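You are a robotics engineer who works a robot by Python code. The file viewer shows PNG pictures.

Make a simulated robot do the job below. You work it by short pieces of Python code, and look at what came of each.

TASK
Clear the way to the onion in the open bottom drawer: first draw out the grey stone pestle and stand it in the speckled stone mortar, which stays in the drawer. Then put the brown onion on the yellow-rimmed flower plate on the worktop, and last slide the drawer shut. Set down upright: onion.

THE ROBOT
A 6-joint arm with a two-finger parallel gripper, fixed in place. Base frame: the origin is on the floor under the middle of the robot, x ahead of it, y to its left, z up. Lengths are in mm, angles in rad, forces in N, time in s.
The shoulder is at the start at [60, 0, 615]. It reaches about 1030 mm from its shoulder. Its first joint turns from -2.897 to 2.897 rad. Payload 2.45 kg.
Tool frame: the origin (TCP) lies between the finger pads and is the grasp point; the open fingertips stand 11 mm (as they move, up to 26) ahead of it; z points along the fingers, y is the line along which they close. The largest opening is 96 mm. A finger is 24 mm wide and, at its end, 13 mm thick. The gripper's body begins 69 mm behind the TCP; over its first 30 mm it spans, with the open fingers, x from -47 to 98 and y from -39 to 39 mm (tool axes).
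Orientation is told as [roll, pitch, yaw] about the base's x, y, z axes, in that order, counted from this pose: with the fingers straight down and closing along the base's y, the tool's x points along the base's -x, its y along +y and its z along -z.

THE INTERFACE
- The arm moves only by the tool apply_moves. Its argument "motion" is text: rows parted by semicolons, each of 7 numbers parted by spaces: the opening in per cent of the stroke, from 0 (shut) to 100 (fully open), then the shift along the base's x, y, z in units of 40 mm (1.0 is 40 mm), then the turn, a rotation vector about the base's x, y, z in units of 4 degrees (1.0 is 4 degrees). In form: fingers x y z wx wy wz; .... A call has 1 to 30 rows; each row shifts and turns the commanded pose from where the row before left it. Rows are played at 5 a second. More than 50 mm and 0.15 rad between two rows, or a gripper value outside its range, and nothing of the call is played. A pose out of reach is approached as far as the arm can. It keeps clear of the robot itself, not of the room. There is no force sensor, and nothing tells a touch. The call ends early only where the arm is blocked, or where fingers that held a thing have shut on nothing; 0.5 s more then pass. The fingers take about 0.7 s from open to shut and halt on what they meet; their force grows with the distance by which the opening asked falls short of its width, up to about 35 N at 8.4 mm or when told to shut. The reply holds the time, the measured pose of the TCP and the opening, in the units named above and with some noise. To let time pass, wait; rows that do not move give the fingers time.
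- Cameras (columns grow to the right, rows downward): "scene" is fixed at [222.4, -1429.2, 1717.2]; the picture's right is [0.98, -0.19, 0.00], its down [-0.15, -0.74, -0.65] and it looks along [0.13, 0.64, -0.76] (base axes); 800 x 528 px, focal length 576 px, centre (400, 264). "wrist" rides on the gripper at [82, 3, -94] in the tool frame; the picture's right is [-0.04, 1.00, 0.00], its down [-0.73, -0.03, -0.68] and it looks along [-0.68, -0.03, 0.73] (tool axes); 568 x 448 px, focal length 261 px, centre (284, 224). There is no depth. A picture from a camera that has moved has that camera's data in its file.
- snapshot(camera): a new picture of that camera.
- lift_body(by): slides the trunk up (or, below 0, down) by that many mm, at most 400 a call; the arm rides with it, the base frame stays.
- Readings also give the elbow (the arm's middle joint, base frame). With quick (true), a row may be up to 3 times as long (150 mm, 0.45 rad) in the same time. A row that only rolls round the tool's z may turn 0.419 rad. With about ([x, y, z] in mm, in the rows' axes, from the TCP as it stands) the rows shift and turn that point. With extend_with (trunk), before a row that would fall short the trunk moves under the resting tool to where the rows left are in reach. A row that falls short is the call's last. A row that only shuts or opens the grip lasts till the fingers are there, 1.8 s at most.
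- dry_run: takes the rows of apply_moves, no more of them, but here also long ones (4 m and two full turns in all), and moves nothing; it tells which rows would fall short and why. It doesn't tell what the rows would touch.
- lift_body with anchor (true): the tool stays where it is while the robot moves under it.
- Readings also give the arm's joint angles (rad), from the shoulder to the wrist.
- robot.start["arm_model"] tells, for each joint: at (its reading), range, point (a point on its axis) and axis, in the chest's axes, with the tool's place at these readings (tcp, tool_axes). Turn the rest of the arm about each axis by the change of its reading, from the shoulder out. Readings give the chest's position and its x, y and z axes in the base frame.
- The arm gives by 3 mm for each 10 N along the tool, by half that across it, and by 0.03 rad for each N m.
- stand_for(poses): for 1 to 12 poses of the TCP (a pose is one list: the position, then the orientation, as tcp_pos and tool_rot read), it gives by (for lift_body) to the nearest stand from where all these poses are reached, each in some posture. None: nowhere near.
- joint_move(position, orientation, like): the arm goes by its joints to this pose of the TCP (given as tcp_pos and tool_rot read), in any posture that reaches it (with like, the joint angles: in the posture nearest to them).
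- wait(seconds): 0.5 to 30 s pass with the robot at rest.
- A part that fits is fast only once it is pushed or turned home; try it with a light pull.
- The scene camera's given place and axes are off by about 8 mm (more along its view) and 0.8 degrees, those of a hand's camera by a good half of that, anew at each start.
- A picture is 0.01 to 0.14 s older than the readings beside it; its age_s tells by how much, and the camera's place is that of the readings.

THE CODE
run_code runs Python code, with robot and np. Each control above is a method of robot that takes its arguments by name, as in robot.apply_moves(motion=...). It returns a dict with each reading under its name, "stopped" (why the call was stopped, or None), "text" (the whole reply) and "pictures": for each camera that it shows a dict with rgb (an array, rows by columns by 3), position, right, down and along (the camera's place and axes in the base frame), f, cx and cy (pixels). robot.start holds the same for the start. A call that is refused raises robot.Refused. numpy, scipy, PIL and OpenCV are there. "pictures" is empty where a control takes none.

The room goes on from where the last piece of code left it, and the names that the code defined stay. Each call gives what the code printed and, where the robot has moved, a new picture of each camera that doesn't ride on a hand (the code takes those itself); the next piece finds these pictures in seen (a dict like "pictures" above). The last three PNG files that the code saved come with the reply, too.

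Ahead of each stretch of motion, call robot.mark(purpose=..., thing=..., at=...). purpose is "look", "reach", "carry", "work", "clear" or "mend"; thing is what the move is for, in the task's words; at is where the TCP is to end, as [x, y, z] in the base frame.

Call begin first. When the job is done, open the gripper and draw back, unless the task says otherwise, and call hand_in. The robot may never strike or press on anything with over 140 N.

Request:
begin()

```text
The code runs in /workdir/runs/start0.
clock: 0.0
tcp_pos: [234.7, -284.3, 1008.9]
tool_rot: [0.0, -0.002, -0.001]
finger_gap: 96.3
joint angles: [1.019, -0.093, 0.0, 1.229, 0.002, 2.005, -1.018]
elbow: [60.9, -0.0, 1031.7]
trunk travel left (down, up): [-150.0, 0.0]
chest position: [0.6, -0.9, 614.4]
chest axes: [[1.0, -0.0002, 0.0], [0.0002, 1.0, 0.0], [0.0, 0.0, 1.0]]
at 0 s; pictures: scene
```

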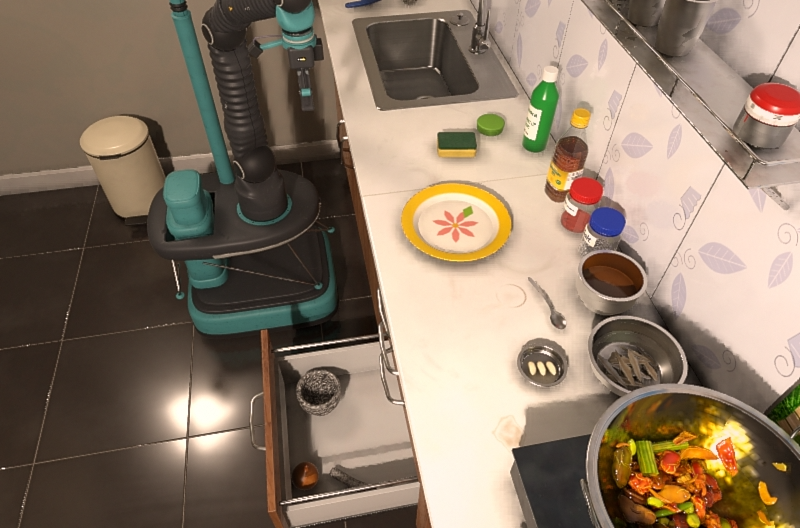

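```python
from PIL import Image
import pprint
s=robot.start
pprint.pprint({k:v for k,v in s.items() if k!='pictures'})
r=robot.snapshot(camera='scene'); P=r['pictures']['scene']
print({k:v for k,v in P.items() if k!='rgb'})
S0=P
Image.fromarray(P['rgb']).crop((230,300,460,528)).resize((1150,1140),Image.BICUBIC).save('a.png')
r=robot.snapshot(camera='wrist'); W=r['pictures']['wrist']
print({k:v for k,v in W.items() if k!='rgb'})
Image.fromarray(W['rgb']).resize((1136,896),Image.BICUBIC).save('b.png')
W0=W
```

```text
{'arm_model': {'at': [1.01875,
                      -0.09268,
                      0.0,
                      1.22889,
                      0.00122,
                      2.00469,
                      -1.0177],
               'axis': [[0.0, 0.0, -1.0],
                        [0.8515, 0.5244, 0.0],
                        [0.0, 0.0, 0.0],
                        [0.8515, 0.5244, 0.0],
                        [0.4757, -0.7723, 0.421],
                        [0.8512, 0.5249, 0.0011],
                        [0.0013, 0.0001, -1.0]],
               'point': [[60.0, 0.0, -174.9],
                         [60.0, 0.0, 0.1],
                         [53.9, 9.8, 124.3],
                         [60.7, -1.2, 418.0],
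                         [110.3, -81.7, 506.1],
                         [234.6, -283.4, 616.0],
                         [234.6, -283.4, 546.0]],
               'range': [[-2.86234, 2.86234],
                         [-1.46608, 2.05949],
                         [0.0, 0.0],
                         [0.03491, 2.56563],
                         [-2.86234, 2.86234],
                         [-2.00713, 2.00713],
                         [-3.00197, 3.00197]],
               'slides': [False, False, False, False, False, False, False],
               'tcp': [234.8, -283.4, 394.4],
               'tool_axes': [[-1.0, 0.0006, -0.0013],
                             [0.0006, 1.0, 0.0001],
                             [0.0013, 0.0001, -1.0]]},
 'chest axes': [[1.0, -0.0002, 0.0], [0.0002, 1.0, 0.0], [0.0, 0.0, 1.0]],
 'chest position': [0.6, -0.9, 614.4],
 'clock': 0.0,
 'elbow': [60.9, -0.0, 1031.7],
 'finger_gap': 96.3,
 'joint angles': [1.019, -0.093, 0.0, 1.229, 0.002, 2.005, -1.018],
 'stopped': None,
 'tcp_pos': [234.7, -284.3, 1008.9],
 'text': 'clock: 0.0\n'
         'tcp_pos: [234.7, -284.3, 1008.9]\n'
         'tool_rot: [0.0, -0.002, -0.001]\n'
         'finger_gap: 96.3\n'
         'joint angles: [1.019, -0.093, 0.0, 1.229, 0.002, 2.005, -1.018]\n'
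         'elbow: [60.9, -0.0, 1031.7]\n'
         'trunk travel left (down, up): [-150.0, 0.0]\n'
         'chest position: [0.6, -0.9, 614.4]\n'
         'chest axes: [[1.0, -0.0002, 0.0], [0.0002, 1.0, 0.0], [0.0, 0.0, '
         '1.0]]',
 'tool_rot': [0.0, -0.002, -0.001],
 'trunk travel left (down, up)': [-150.0, 0.0]}
{'position': array([  222.4, -1429.2,  1717.2]), 'right': array([ 0.9814, -0.192 ,  0.    ]), 'down': array([-0.1455, -0.7436, -0.6526]), 'along': array([ 0.1253,  0.6405, -0.7577]), 'f': 576.0, 'cx': 400.0, 'cy': 264.0, 'age_s': 0.112}
{'position': array([ 153.1, -281.4, 1103.3]), 'right': array([ 4.060e-02,  9.992e-01, -3.000e-04]), 'down': array([ 0.732 , -0.0295,  0.6807]), 'along': array([ 0.6801, -0.0278, -0.7326]), 'f': 261.2, 'cx': 284.0, 'cy': 224.0, 'age_s': 0.109}
at 0 s; pictures: a.png, b.png
```

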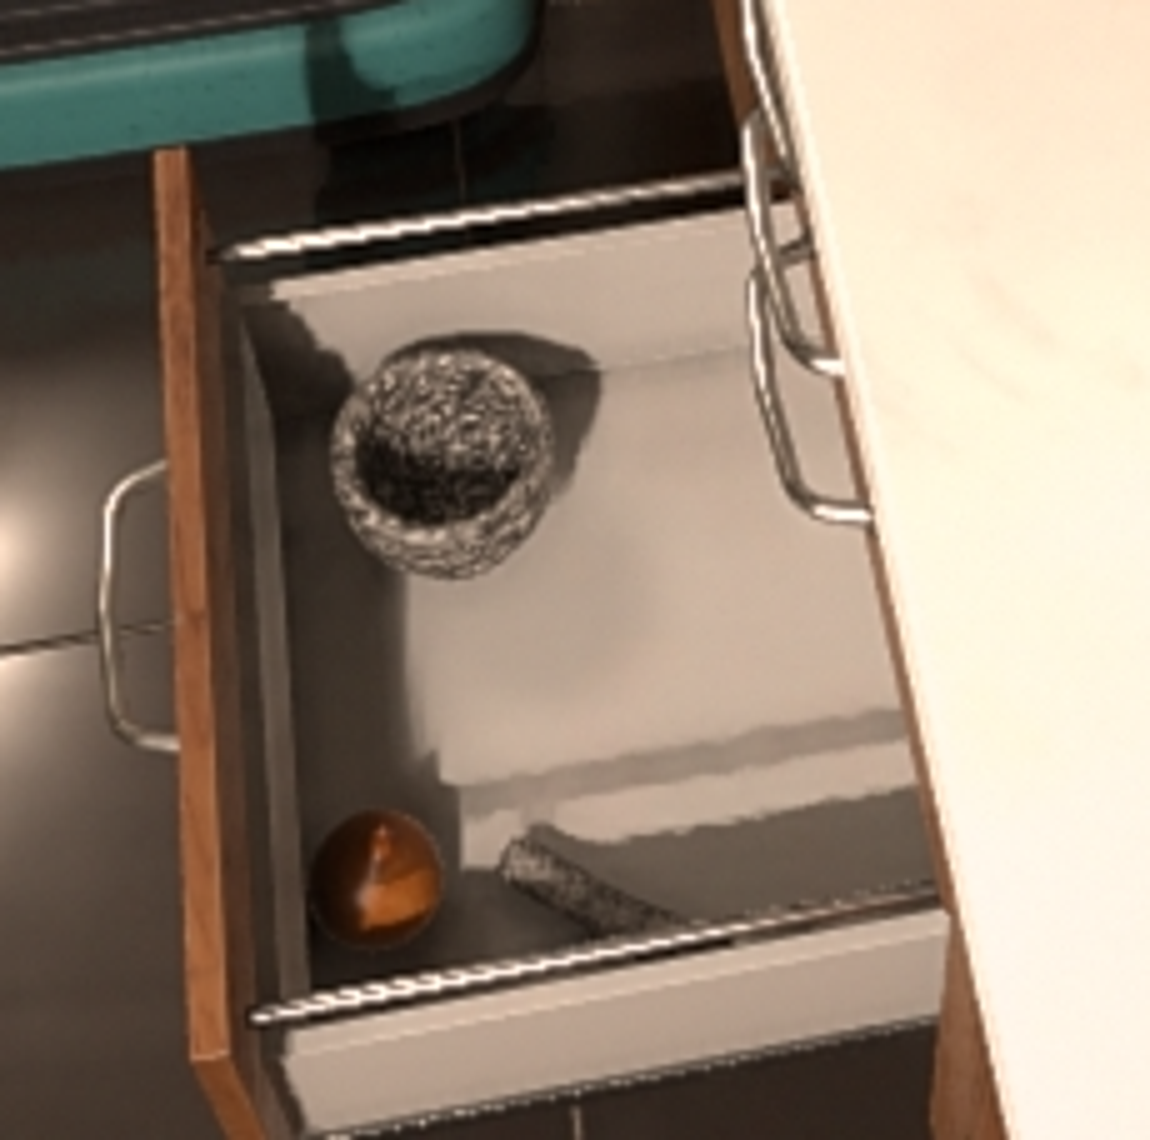

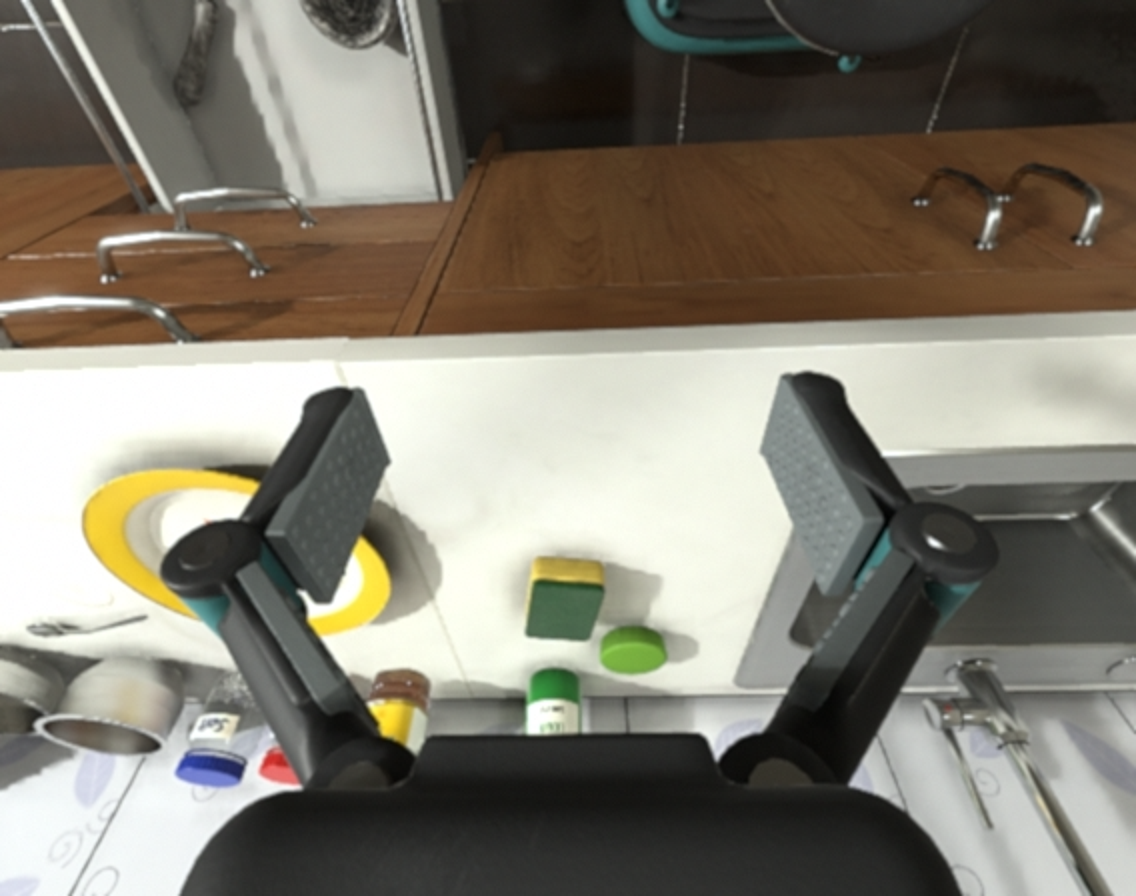

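```python
def ray(P,u,v):
    d=np.array(P['along'])+np.array(P['right'])*(u-P['cx'])/P['f']+np.array(P['down'])*(v-P['cy'])/P['f']
    return np.array(P['position'],float), d/np.linalg.norm(d)
def hit(P,u,v,val,ax=2):
    o,d=ray(P,u,v); return o+d*(val-o[ax])/d[ax]
def tri(*obs):
    A=np.zeros((3,3));b=np.zeros(3);rs=[]
    for P,u,v in obs:
        o,d=ray(P,u,v);M=np.eye(3)-np.outer(d,d);A+=M;b+=M@o;rs.append((o,M))
    x=np.linalg.solve(A,b)
    return x.round(1),[round(float(np.linalg.norm(M@(x-o))),1) for o,M in rs]
def proj(P,X):
    d=np.array(X,float)-P['position'];z=d@P['along']
    return np.array([P['cx']+P['f']*(d@P['right'])/z,P['cy']+P['f']*(d@P['down'])/z]).T
def crop(P,box,k,name,gam=1.0):
    a=(255*(P['rgb']/255.)**gam).astype(np.uint8)
    Image.fromarray(a).crop(box).resize(((box[2]-box[0])*k,(box[3]-box[1])*k),Image.BICUBIC).save(name)
np.set_printoptions(suppress=True,precision=3)
print('lid',tri((S0,490,122),(W0,316.5,326.5)))
print('sponge',tri((S0,457,140),(W0,282,305)))
print('spoon end',tri((S0,530,278),(W0,73,309)))
print('spoon bowl',tri((S0,558,320),(W0,24,314.5)))
print('handle2 near foot',tri((S0,230+865/5,300+515/5),(W0,54.5,139)))
print('handle3 near foot',tri((S0,230+865/5,300+515/5),(W0,91,114)))
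print('handle2 near foot',tri((S0,230+838/5,300+368/5),(W0,54.5,139)))
print('mortar',tri((S0,230+442/5,300+445/5),(W0,175,-3)))
print('pestle end',tri((S0,230+520/5,300+860/5),(W0,103,0)))
crop(S0,(340,150,540,420),5,'a.png')
crop(W0,(0,0,284,200),5,'b.png')
Image.fromarray(S0['rgb']).resize((1600,1056),Image.BICUBIC).save('c.png')
```

```text
lid (array([ 695.8, -238.4,  833.7]), [10.1, 10.1])
sponge (array([ 589.6, -307.5,  842.3]), [9.7, 9.7])
spoon end (array([ 631.1, -747.7,  817.7]), [9.8, 9.8])
spoon bowl (array([ 645.6, -860.8,  821.4]), [8.3, 8.3])
handle2 near foot (array([ 371.5, -822.9,  527.4]), [25.8, 25.8])
handle3 near foot (array([ 367.3, -779.4,  430.6]), [11.1, 11.1])
handle2 near foot (array([ 360. , -776.9,  575.9]), [16.9, 16.9])
mortar (array([ 158.7, -570.4,  193.7]), [13.0, 13.0])
pestle end (array([ 165. , -797.8,  126.1]), [6.1, 6.1])
at 0 s; pictures: a.png, b.png, c.png
```

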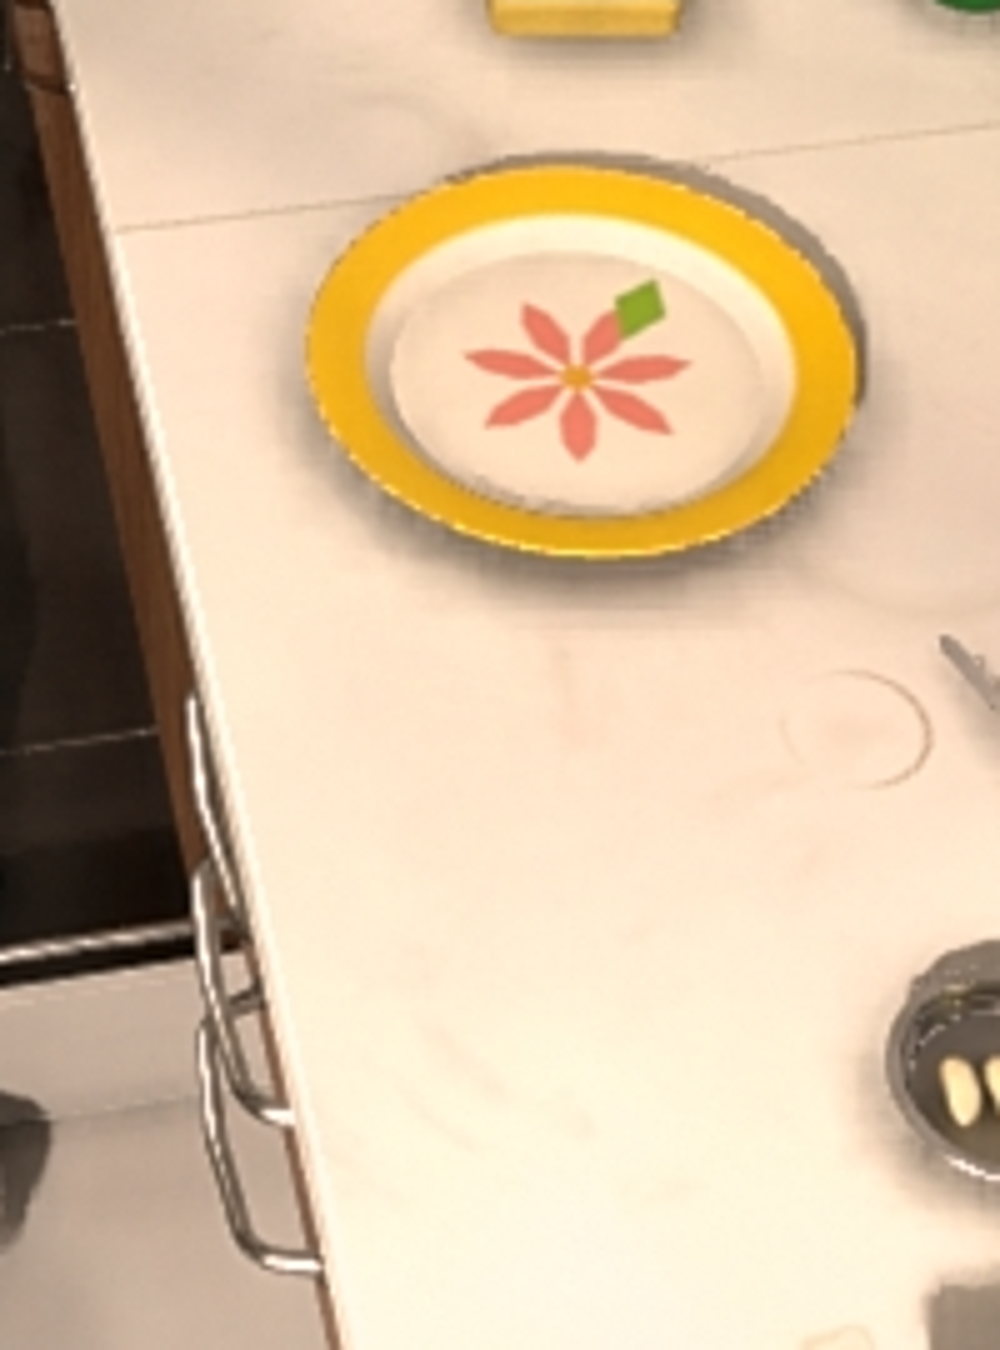

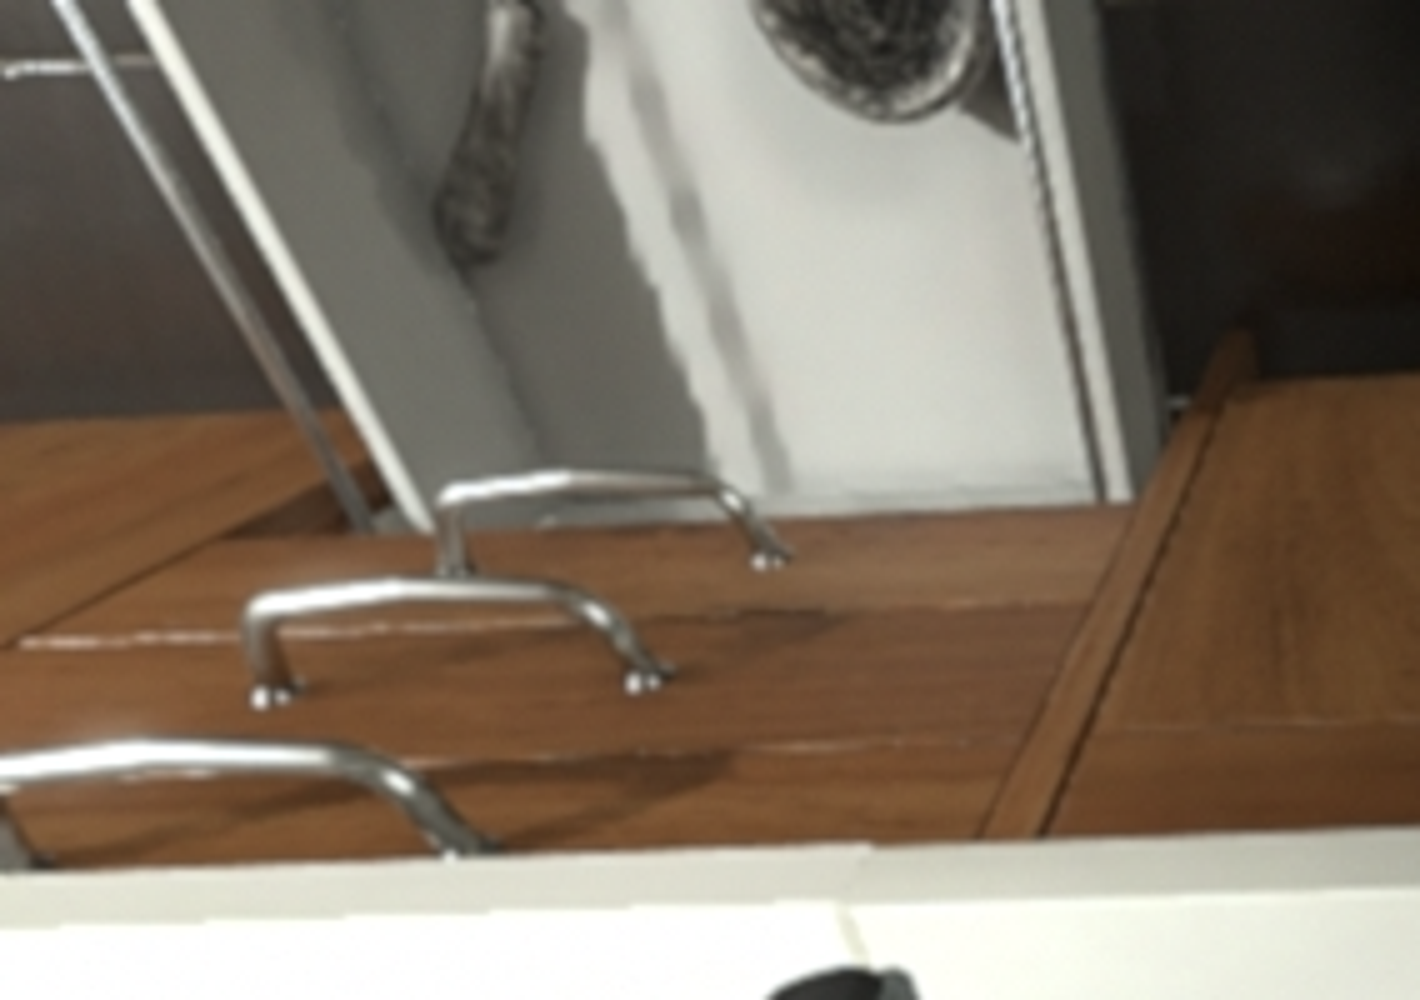

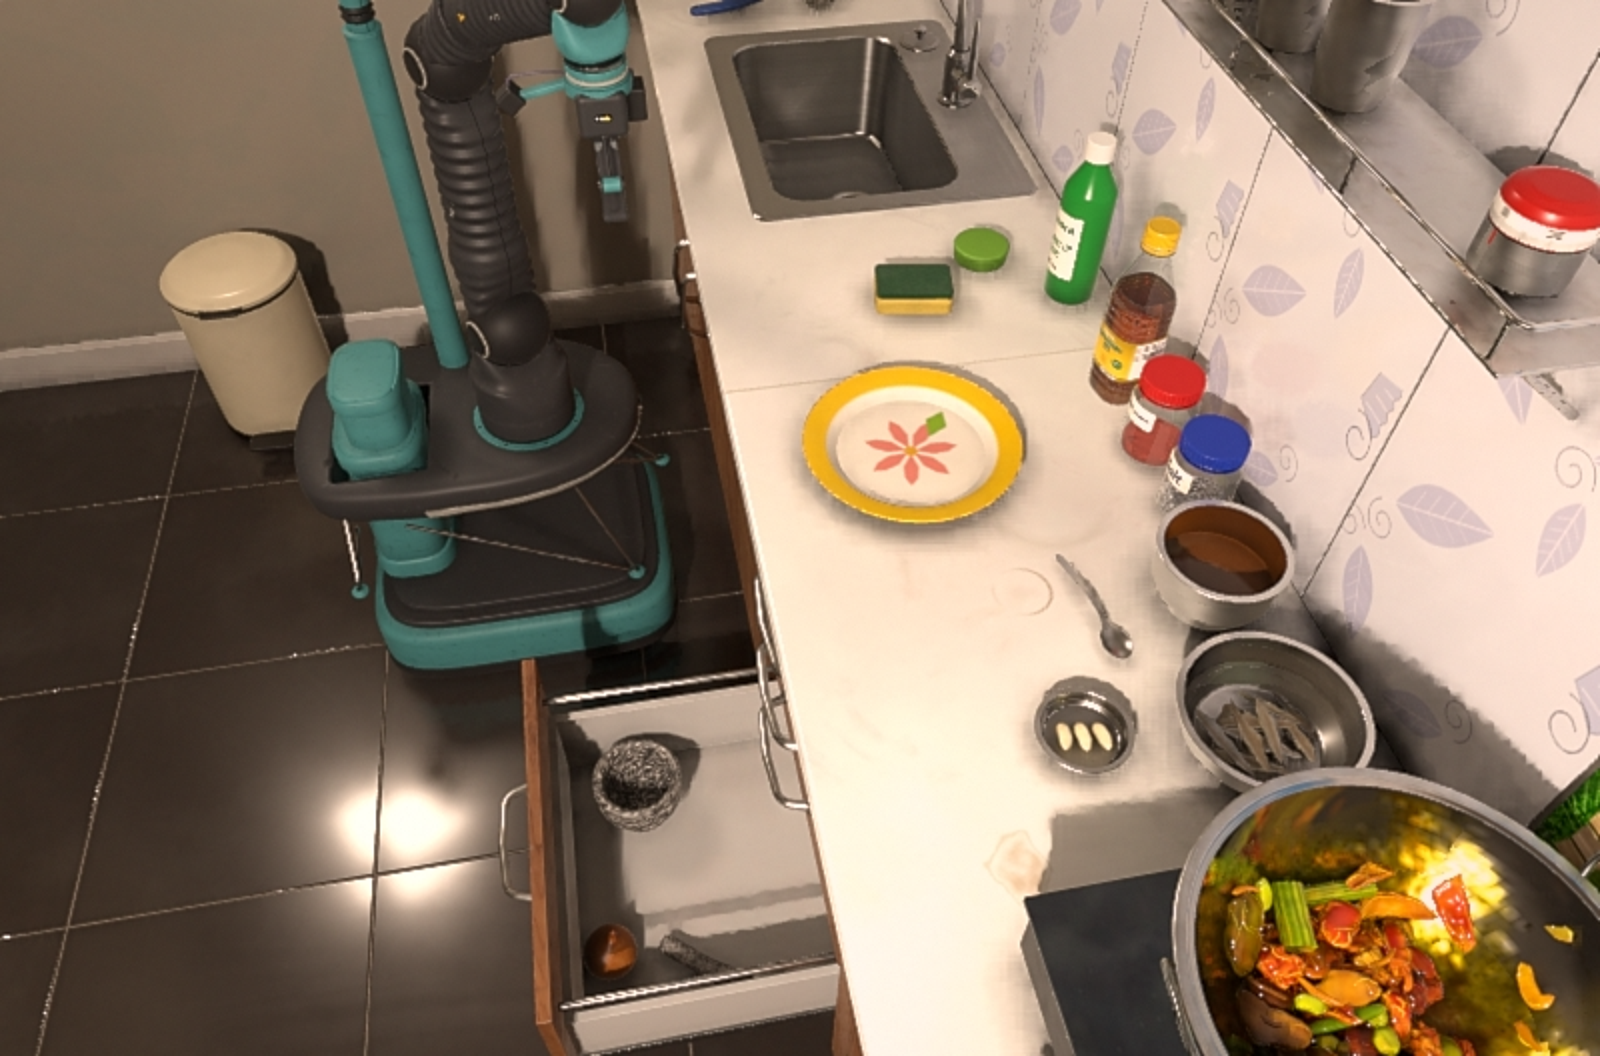

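```python
from scipy.spatial.transform import Rotation as Rot, Slerp
from scipy.optimize import least_squares
def sc(u,v): return (230+(u+.5)/5-.5,300+(v+.5)/5-.5)
for z in (300,330,360):
    print(z,'panel top far',hit(S0,*sc(155,150),z),hit(S0,*sc(186,148),z),'near',hit(S0,*sc(192,1060),z),hit(S0,*sc(228,1055),z))
for z in (240,270,300):
    print(z,'rail far',hit(S0,*sc(220,255),z),hit(S0,*sc(745,178),z),'near',hit(S0,*sc(252,1018),z),hit(S0,*sc(935,888),z))
    print('   wrist rail far',hit(W0,200,0,z),hit(W0,220,100,z),'near',hit(W0,12,0,z),hit(W0,72,105,z))
print('onion',hit(S0,*sc(376,880),150))
print('plate',hit(S0,455.5,225,820))
print('edge',hit(S0,363,196,815),hit(S0,408,420,815),hit(W0,168,181,815),hit(W0,0,186,815),hit(W0,560,170,815))
print('panel bottom edge',hit(W0,40,108,365,0),hit(W0,226,101,365,0))
AM=robot.start['arm_model']
AX=np.array(AM['axis']);PT=np.array(AM['point']);Q0=np.array(AM['at']);RG=np.array(AM['range'])
R0=np.diag([-1.,1,-1])
def fk(q,cz=614.4,full=False):
    R=np.eye(3);t=np.zeros(3);pts=[]
    for i in range(7):
        pts.append(R@PT[i]+t)
        if i==2: continue
        Ri=Rot.from_rotvec(AX[i]/np.linalg.norm(AX[i])*(q[i]-Q0[i])).as_matrix()
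        t=t+R@(PT[i]-Ri@PT[i]);R=R@Ri
    c=np.array([0,0,cz])
    p=R@np.array(AM['tcp'])+t+c;Rt=R@np.array(AM['tool_axes']).T
    return (p,Rt,np.array(pts)+c) if full else (p,Rt)
IDX=[0,1,3,4,5,6]
def ik(p,R,q0,cz):
    def f(x):
        q=np.zeros(7);q[IDX]=x;a,B=fk(q,cz)
        return np.r_[(a-p),300*Rot.from_matrix(B@R.T).as_rotvec()]
    s=least_squares(f,np.clip(np.array(q0)[IDX],RG[IDX,0]+1e-4,RG[IDX,1]-1e-4),bounds=(RG[IDX,0],RG[IDX,1]))
    q=np.zeros(7);q[IDX]=s.x
    return q,float(np.linalg.norm(s.fun))
def rpy2R(rpy): return Rot.from_euler('xyz',rpy).as_matrix()@R0
def R2rpy(R): return Rot.from_matrix(R@R0.T).as_euler('xyz')
def mkR(z,x):
    z=np.array(z,float);z/=np.linalg.norm(z);x=np.array(x,float);x=x-z*(x@z);x/=np.linalg.norm(x)
    return np.c_[x,np.cross(z,x),z]
print(fk(Q0))
print('pestle',hit(W0,94,50,130),hit(W0,103,0,130),hit(S0,*sc(510,855),130),hit(S0,*sc(640,930),130))
```

```text
300 panel top far [   3.041 -403.328  300.   ] [  21.097 -405.411  300.   ] near [   1.064 -931.166  300.   ] [  17.931 -932.137  300.   ]
330 panel top far [   7.685 -425.045  330.   ] [  25.358 -427.083  330.   ] near [   5.749 -941.708  330.   ] [  22.259 -942.659  330.   ]
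360 panel top far [  12.328 -446.761  360.   ] [  29.62  -448.756  360.   ] near [  10.434 -952.251  360.   ] [  26.587 -953.181  360.   ]
240 rail far [  29.187 -443.898  240.   ] [ 347.242 -450.032  240.   ] near [  21.965 -895.45   240.   ] [ 369.829 -897.407  240.   ]
   wrist rail far [ 178.872 -493.796  240.   ] [ 416.952 -492.893  240.   ] near [ 159.707 -965.599  240.   ] [ 412.846 -964.892  240.   ]
270 rail far [  33.11  -463.908  270.   ] [ 344.707 -469.917  270.   ] near [  26.036 -906.289  270.   ] [ 366.835 -908.207  270.   ]
   wrist rail far [ 177.977 -486.415  270.   ] [ 407.783 -485.544  270.   ] near [ 159.478 -941.823  270.   ] [ 403.82 -941.14  270.  ]
300 rail far [  37.034 -483.919  300.   ] [ 342.171 -489.803  300.   ] near [  30.106 -917.129  300.   ] [ 363.841 -919.007  300.   ]
   wrist rail far [ 177.081 -479.034  300.   ] [ 398.614 -478.194  300.   ] near [ 159.248 -918.047  300.   ] [ 394.794 -917.389  300.   ]
onion [  80.433 -802.182  150.   ]
plate [ 511.251 -583.763  820.   ]
edge [ 327.691 -447.521  815.   ] [  318.49  -1007.819   815.   ] [ 337.976 -440.717  815.   ] [ 336.72  -666.328  815.   ] [341.749  59.855 815.   ]
panel bottom edge [ 365.    -914.984  411.898] [ 365.    -434.479  419.604]
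(array([ 234.8, -283.4, 1008.8]), array([[-1.   ,  0.001,  0.001],
       [ 0.001,  1.   ,  0.   ],
       [-0.001,  0.   , -1.   ]]))
pestle [ 286.837 -884.65   130.   ] [ 171.009 -795.285  130.   ] [ 152.897 -794.52   130.   ] [ 217.807 -849.317  130.   ]
at 0 s; pictures: none, as the robot has not moved
```

```python
Z=np.array([0,0,1.])
def unit(v): v=np.array(v,float); return v/np.linalg.norm(v)
a=unit([0.8,-0.6,0]);th=np.radians(30)
Rg=mkR(-Z*np.cos(th)+a*np.sin(th),a)
for cz in (614.4,464.4):
    print('cz',cz)
    qs=[1.4,0.9,0,0.9,0,1.0,2.2]
    print('hover',ik(np.array([150,-740,400]),Rg,qs,cz))
    print('grasp',ik(np.array([205,-830,130]),Rg,qs,cz))
    t2=np.radians(-25);Rp=mkR(-Z*np.cos(t2)+a*np.sin(t2),a)
    print('place',ik(np.array([110,-540,230]),Rp,qs,cz))
    Ro=mkR([0,-np.sin(.44),-np.cos(.44)],[1,0,0])
    print('onion',ik(np.array([85,-800,150]),Ro,qs,cz))
    Rpl=Rot.from_euler('z',38,degrees=True).as_matrix()@Ro
    print('plate',ik(np.array([520,-580,860]),Rpl,qs,cz), ik(np.array([520,-580,920]),Rpl,qs,cz))
print(robot.stand_for(poses=[[205,-830,130]+list(map(float,R2rpy(Rg))),[110,-540,230]+list(map(float,R2rpy(Rp))),[85,-800,150]+list(map(float,R2rpy(Ro)))])['text'])
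```

```text
cz 614.4
hover (array([1.569, 0.957, 0.   , 1.354, 0.741, 0.633, 1.651]), 2.349482319649169e-12)
grasp (array([1.495, 1.843, 0.   , 0.2  , 0.546, 0.791, 1.966]), 13.54730938270715)
place (array([ 1.364,  1.14 ,  0.   ,  1.517, -0.378,  0.858,  2.723]), 2.5710302570739746e-13)
onion (array([ 1.535,  1.492,  0.   ,  0.911, -0.052,  0.3  ,  1.652]), 3.5178306748026477e-12)
plate (array([ 0.899,  0.661,  0.   ,  0.636, -0.004,  1.404,  1.579]), 3.370836751181695e-13) (array([ 0.899,  0.809,  0.   ,  0.2  , -0.004,  1.667,  1.578]), 13.39933401929662)
cz 464.4
hover (array([1.569, 0.762, 0.   , 1.3  , 0.571, 0.831, 1.878]), 4.714293107817101e-13)
grasp (array([1.497, 1.418, 0.   , 0.702, 0.586, 0.749, 1.907]), 4.0193145541937073e-13)
place (array([ 1.364,  0.854,  0.   ,  1.62 , -0.332,  1.03 ,  2.645]), 2.5313693107070175e-13)
onion (array([ 1.535,  1.18 ,  0.   ,  1.149, -0.042,  0.372,  1.642]), 6.430229060081904e-13)
plate (array([ 0.899,  0.722,  0.   ,  0.2  , -0.004,  1.66 ,  1.578]), 60.91052653878682) (array([ 0.899,  0.67 ,  0.   ,  0.2  , -0.004,  1.646,  1.577]), 95.03385947149373)
by: None
at 0 s; pictures: scene
```

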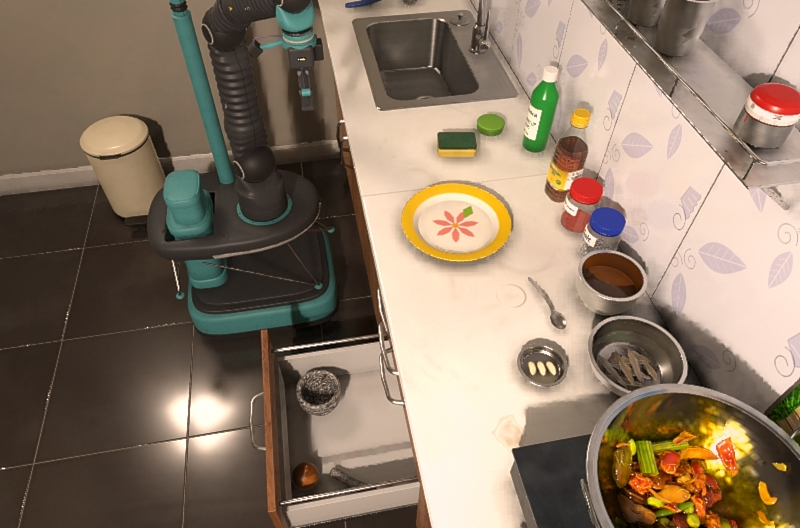

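```python
def sf(p,R):
    return robot.stand_for(poses=[list(map(float,p))+list(map(float,R2rpy(R)))])['text']
for n,p,R in [('hover',[150,-740,400],Rg),('grasp',[205,-830,130],Rg),('grasp+50',[205,-830,180],Rg),('place',[110,-540,230],Rp),('onion',[85,-800,150],Ro),('onion+50',[85,-800,200],Ro),('plate',[520,-580,860],Rpl)]:
    print(n,R2rpy(R),sf(p,R))
def row(g,dp,dR):
    w=np.degrees(Rot.from_matrix(dR).as_rotvec())/4
    return '%.1f %.4f %.4f %.4f %.4f %.4f %.4f'%(g,*(np.array(dp)/40),*w)
Rz=lambda d:Rot.from_euler('z',d,degrees=True).as_matrix()
p0=np.array(robot.start['tcp_pos']);Rs=rpy2R(robot.start['tool_rot'])
Rm=Rz(-110)@Rs
m=';'.join([row(100,np.array([150,-520,750])-p0,Rz(-110)),row(100,[0,-220,-350],Rg@Rm.T),row(100,[55,-90,-270],np.eye(3))])
print(robot.dry_run(motion=m)['text'])
```

```text
hover [0.    0.524 2.498] by: 0.0
grasp [0.    0.524 2.498] by: None
grasp+50 [0.    0.524 2.498] by: None
place [ 0.    -0.436  2.498] by: 0.0
onion [0.44  0.    3.142] by: -100.0
onion+50 [0.44  0.    3.142] by: -100.0
plate [ 0.44   0.    -2.478] by: None
would fall short: row 3 (row 3: the arm is stretched; short by 23.0 mm and 0.0 rad; the last pose is in reach with the trunk moved by -50.0 mm; with extend_with the robot looks for a place from which the rows are in reach)
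at 0 s; pictures: scene
```

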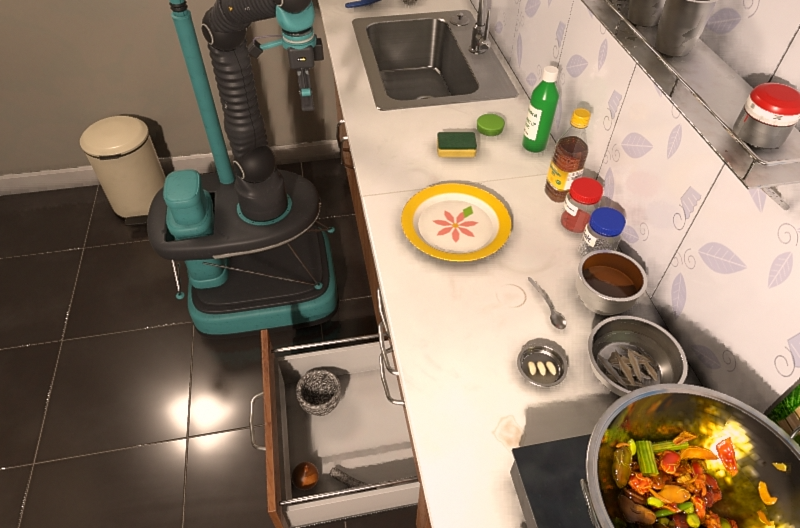

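```python
from scipy.interpolate import CubicSpline, PchipInterpolator
ST={'r':robot.start}
def cur():
    r=ST['r'];return np.array(r['tcp_pos'],float),rpy2R(r['tool_rot'])
def ease(n,ramp=2):
    v=np.ones(n)
    for i in range(min(ramp,n//2)):
        v[i]=v[-1-i]=(i+1)/(ramp+1)
    return np.r_[0,np.cumsum(v)/v.sum()]
def rows_from(poses,gs):
    if np.isscalar(gs): gs=[gs]*(len(poses)-1)
    out=[]
    for (p,R),(p2,R2),g in zip(poses[:-1],poses[1:],gs):
        assert np.linalg.norm(p2-p)<49.9,np.linalg.norm(p2-p)
        assert Rot.from_matrix(R2@R.T).magnitude()<0.1497,Rot.from_matrix(R2@R.T).magnitude()
        out.append(row(g,p2-p,R2@R.T))
    return out
def play(rows,**k):
    r=robot.apply_moves(motion=';'.join(rows),**k);ST['r']=r;print(r['text']);return r
def bez(pts,s):
    pts=[np.array(p,float) for p in pts]
    while len(pts)>1: pts=[(1-s)*p+s*q for p,q in zip(pts[:-1],pts[1:])]
    return pts[0]
def check(poses,step=3,cz=None,q=None):
    q=ST['r']['joint angles'] if q is None else q
    cz=ST['r']['chest position'][2] if cz is None else cz
    for i,(p,R) in enumerate(poses):
        q,e=ik(p,R,q,cz)
        if i%step==0 or i==len(poses)-1:
            pts=fk(q,cz,True)[2]
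            print(i,'tcp',p.round(),'q',q.round(2),'e %.1f'%e,'elb',pts[4].round(),'wr',pts[5].round(),'cam',(p+R@[82,3,-94]).round())
def wrist(name=None,k=2,gam=1.0):
    W=robot.snapshot(camera='wrist')['pictures']['wrist']
    if name: crop(W,(0,0,568,448),k,name,gam)
    return W
robot.mark(purpose='reach',thing='grey stone pestle',at=[205,-830,130])
r=robot.lift_body(by=-150);ST['r']=r;print(r['text'])
W1=wrist('a.png')
p,R=cur()
poses=[(p,R)]+[(bez([p,[150,-400,780],[145,-580,620],[145,-660,470]],s),rpy2R([0,0.524*s**2,-3.785*s])) for s in ease(30)[1:]]
check(poses)
rows=rows_from(poses,np.linspace(100,70,30)//10*10)
print(robot.dry_run(motion=';'.join(rows))['text'])
```

```text
clock: 2.4
tcp_pos: [234.9, -284.0, 859.7]
tool_rot: [0.0, -0.002, -0.001]
finger_gap: 96.3
joint angles: [1.019, -0.091, 0.0, 1.225, 0.002, 2.007, -1.018]
elbow: [62.2, -0.4, 881.2]
trunk travel left (down, up): [0.0, 150.0]
chest position: [0.4, 0.1, 465.1]
chest axes: [[1.0, 0.0, 0.0], [0.0, 1.0, 0.0], [0.0, 0.0, 1.0]]
0 tcp [ 235. -284.  860.] q [ 1.02 -0.09  0.    1.23  0.    2.   -1.02] e 0.0 elb [110. -82. 971.] wr [ 235. -284. 1081.] cam [ 153. -281.  954.]
3 tcp [ 218. -310.  841.] q [ 1.1  -0.08  0.    1.27 -0.    1.95 -0.83] e 0.0 elb [108. -94. 966.] wr [ 219. -310. 1063.] cam [ 140. -285.  936.]
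6 tcp [ 197. -351.  810.] q [ 1.19 -0.04  0.    1.32 -0.01  1.88 -0.52] e 0.0 elb [ 108. -121.  956.] wr [ 200. -354. 1031.] cam [ 136. -299.  905.]
9 tcp [ 180. -395.  774.] q [ 1.27  0.03  0.    1.34 -0.01  1.81 -0.19] e 0.0 elb [ 109. -159.  943.] wr [ 185. -404.  995.] cam [ 146. -325.  871.]
12 tcp [ 167. -440.  734.] q [1.34 0.13 0.   1.33 0.01 1.76 0.15] e 0.0 elb [ 109. -206.  926.] wr [ 169. -458.  955.] cam [ 164. -366.  834.]
15 tcp [ 158. -486.  691.] q [1.4  0.24 0.   1.3  0.06 1.72 0.5 ] e 0.0 elb [ 104. -256.  903.] wr [ 149. -513.  911.] cam [ 183. -421.  795.]
18 tcp [ 152. -529.  646.] q [1.46 0.35 0.   1.27 0.14 1.65 0.84] e 0.0 elb [  94. -302.  877.] wr [ 124. -561.  863.] cam [ 196. -485.  754.]
21 tcp [ 148. -571.  599.] q [1.51 0.43 0.   1.28 0.25 1.53 1.17] e 0.0 elb [  80. -337.  849.] wr [  95. -596.  813.] cam [ 198. -550.  711.]
24 tcp [ 146. -609.  551.] q [1.56 0.48 0.   1.34 0.36 1.34 1.47] e 0.0 elb [  65. -358.  823.] wr [  69. -611.  759.] cam [ 190. -610.  667.]
27 tcp [ 145. -641.  502.] q [1.58 0.5  0.   1.46 0.49 1.06 1.72] e 0.0 elb [  57. -365.  801.] wr [  55. -606.  702.] cam [ 174. -656.  623.]
30 tcp [ 145. -660.  470.] q [1.58 0.51 0.   1.56 0.58 0.83 1.87] e 0.0 elb [  58. -364.  786.] wr [  56. -594.  662.] cam [ 162. -677.  592.]
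every row is in reach
at 2 s; pictures: scene, a.png
```

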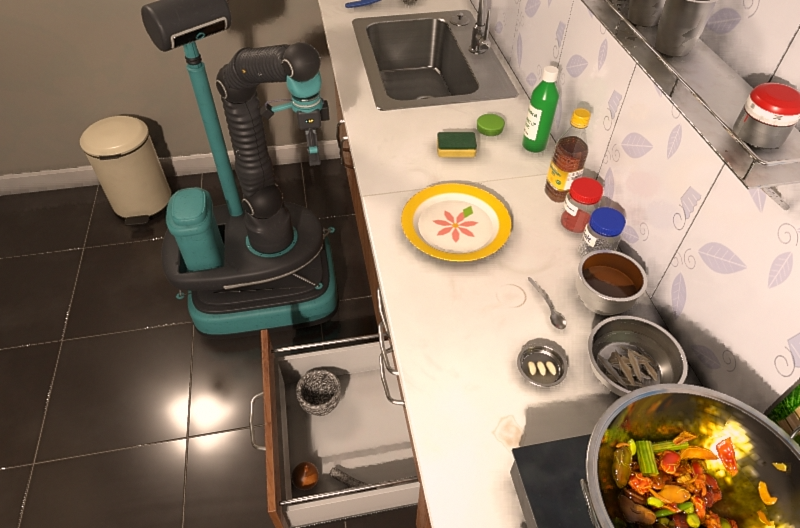

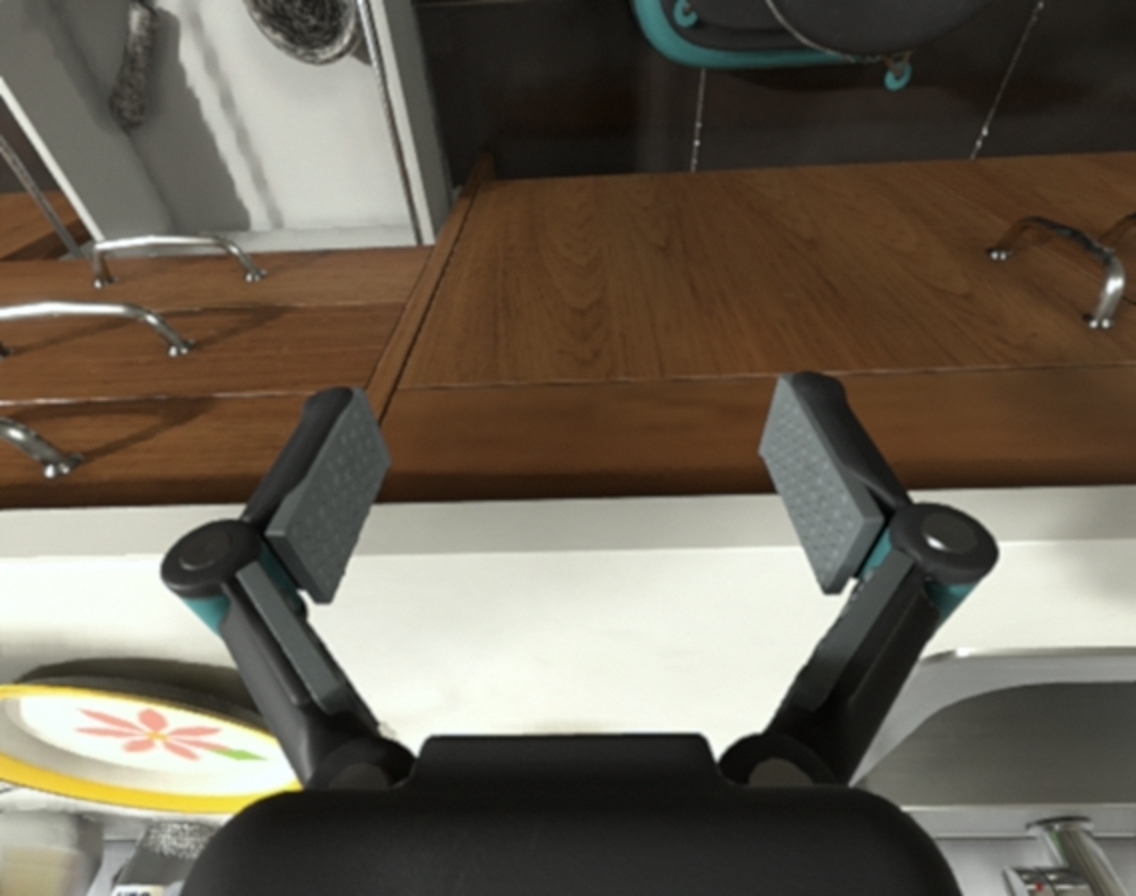

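```python
S1=seen['scene']
print('flower',tri((S0,455,225),(W1,76.5,368)))
rows=rows_from(poses,70)
play(rows);CMD=poses[-1]
W2=wrist('a.png')
print({k:v for k,v in W2.items() if k!='rgb'})
```

```text
flower (array([ 515.8, -577.6,  823.1]), [8.2, 8.2])
clock: 8.8
tcp_pos: [145.0, -659.7, 468.7]
tool_rot: [-0.002, 0.525, 2.495]
finger_gap: 66.7
joint angles: [1.578, 0.506, 0.0, 1.564, 0.578, 0.829, 1.866]
elbow: [57.5, -238.3, 808.6]
joints allow a turn about the tool's z of: [1.047, -4.887]
trunk travel left (down, up): [0.0, 150.0]
chest position: [0.4, -0.0, 465.1]
chest axes: [[1.0, 0.0, 0.0], [0.0, 1.0, 0.0002], [0.0, -0.0002, 1.0]]
{'position': array([ 162.1, -677.6,  590.4]), 'right': array([-0.627, -0.778, -0.021]), 'down': array([-0.762,  0.608,  0.221]), 'along': array([-0.159,  0.155, -0.975]), 'f': 261.2, 'cx': 284.0, 'cy': 224.0, 'age_s': 0.125}
at 9 s; pictures: scene, a.png
```

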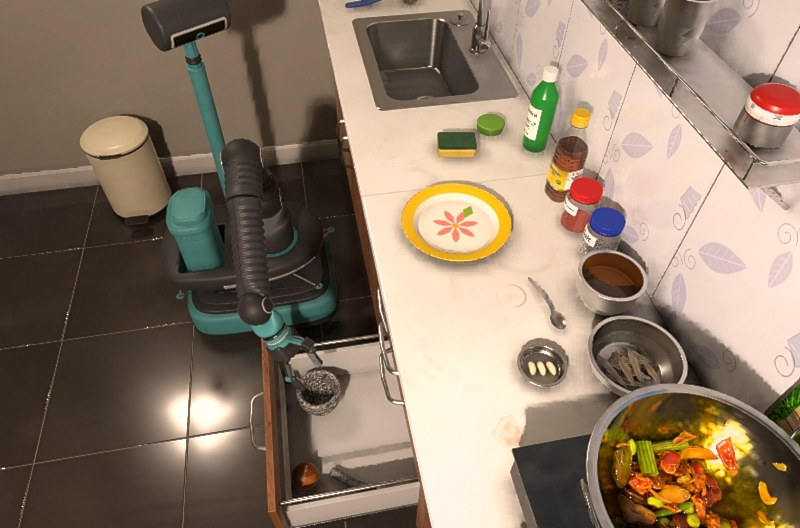

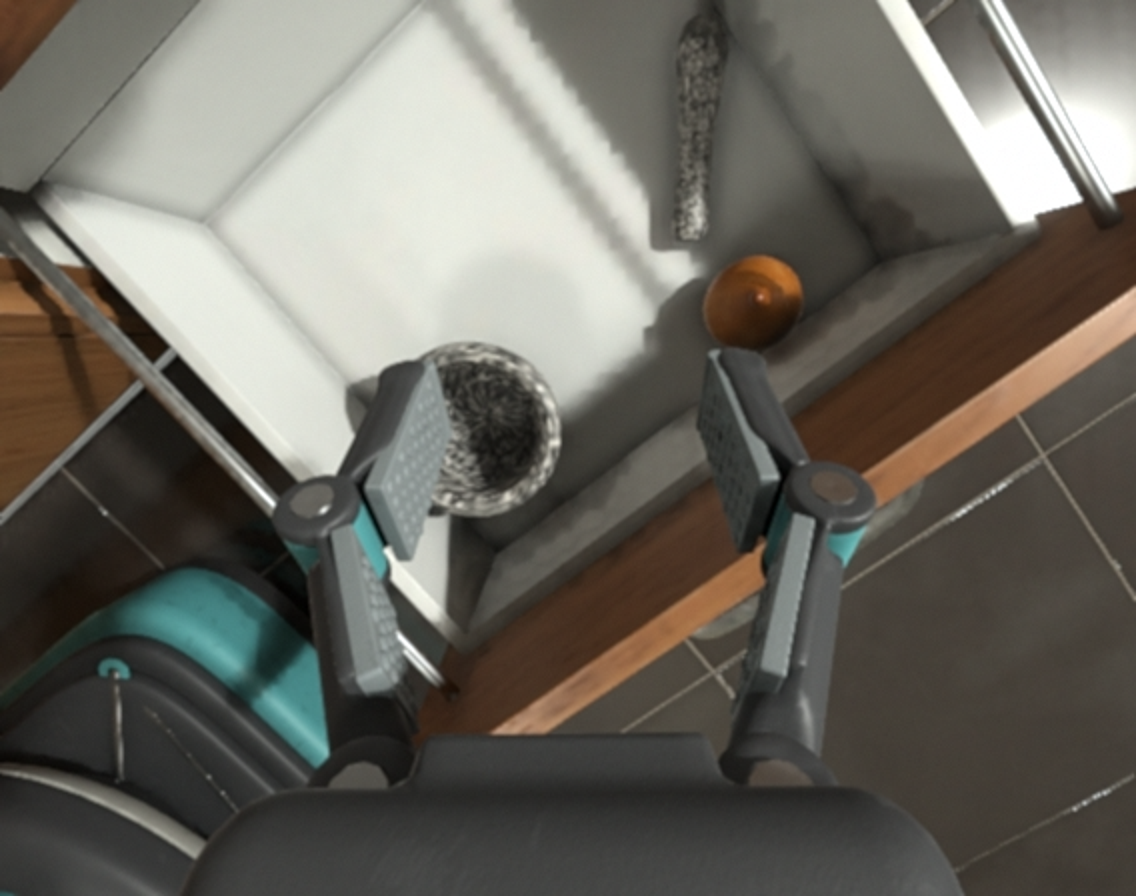

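```python
def avg(cam,n=4):
    Ps=[robot.snapshot(camera=cam)['pictures'][cam] for _ in range(n)]
    P=dict(Ps[0]);P['rgb']=np.mean([p['rgb'] for p in Ps],0).round().astype(np.uint8)
    for k in ('position','right','down','along'): P[k]=np.mean([p[k] for p in Ps],0)
    return P
from PIL import ImageDraw
def gcrop(P,box,k,name,gam=1.0,step=20,pts=()):
    a_=(255*(P['rgb']/255.)**gam).astype(np.uint8)
    im=Image.fromarray(a_).crop(box).resize(((box[2]-box[0])*k,(box[3]-box[1])*k),Image.BICUBIC)
    d=ImageDraw.Draw(im)
    f=lambda u,v:((u+.5-box[0])*k,(v+.5-box[1])*k)
    for u in range(-(-box[0]//step)*step,box[2],step):
        d.text((f(u,0)[0]-8,0),str(u),fill=(255,255,0))
        for v in range(-(-box[1]//step)*step,box[3],step):
            x,y=f(u,v);d.line([x-2,y,x+2,y],fill=(0,255,255));d.line([x,y-2,x,y+2],fill=(0,255,255))
            d.text((0,y-5),str(v),fill=(255,255,0))
    for X in pts:
        x,y=f(*proj(P,X));d.ellipse([x-2,y-2,x+2,y+2],fill=(255,0,0))
    im.save(name)
W2=avg('wrist',3);S2=seen['scene']
gcrop(W2,(300,0,440,190),6,'a.png',0.7)
gcrop(W2,(160,150,320,380),5,'b.png',0.7)
gcrop(S2,(240,310,400,528),6,'c.png',0.7)
```

```text
at 9 s; pictures: a.png, b.png, c.png
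```

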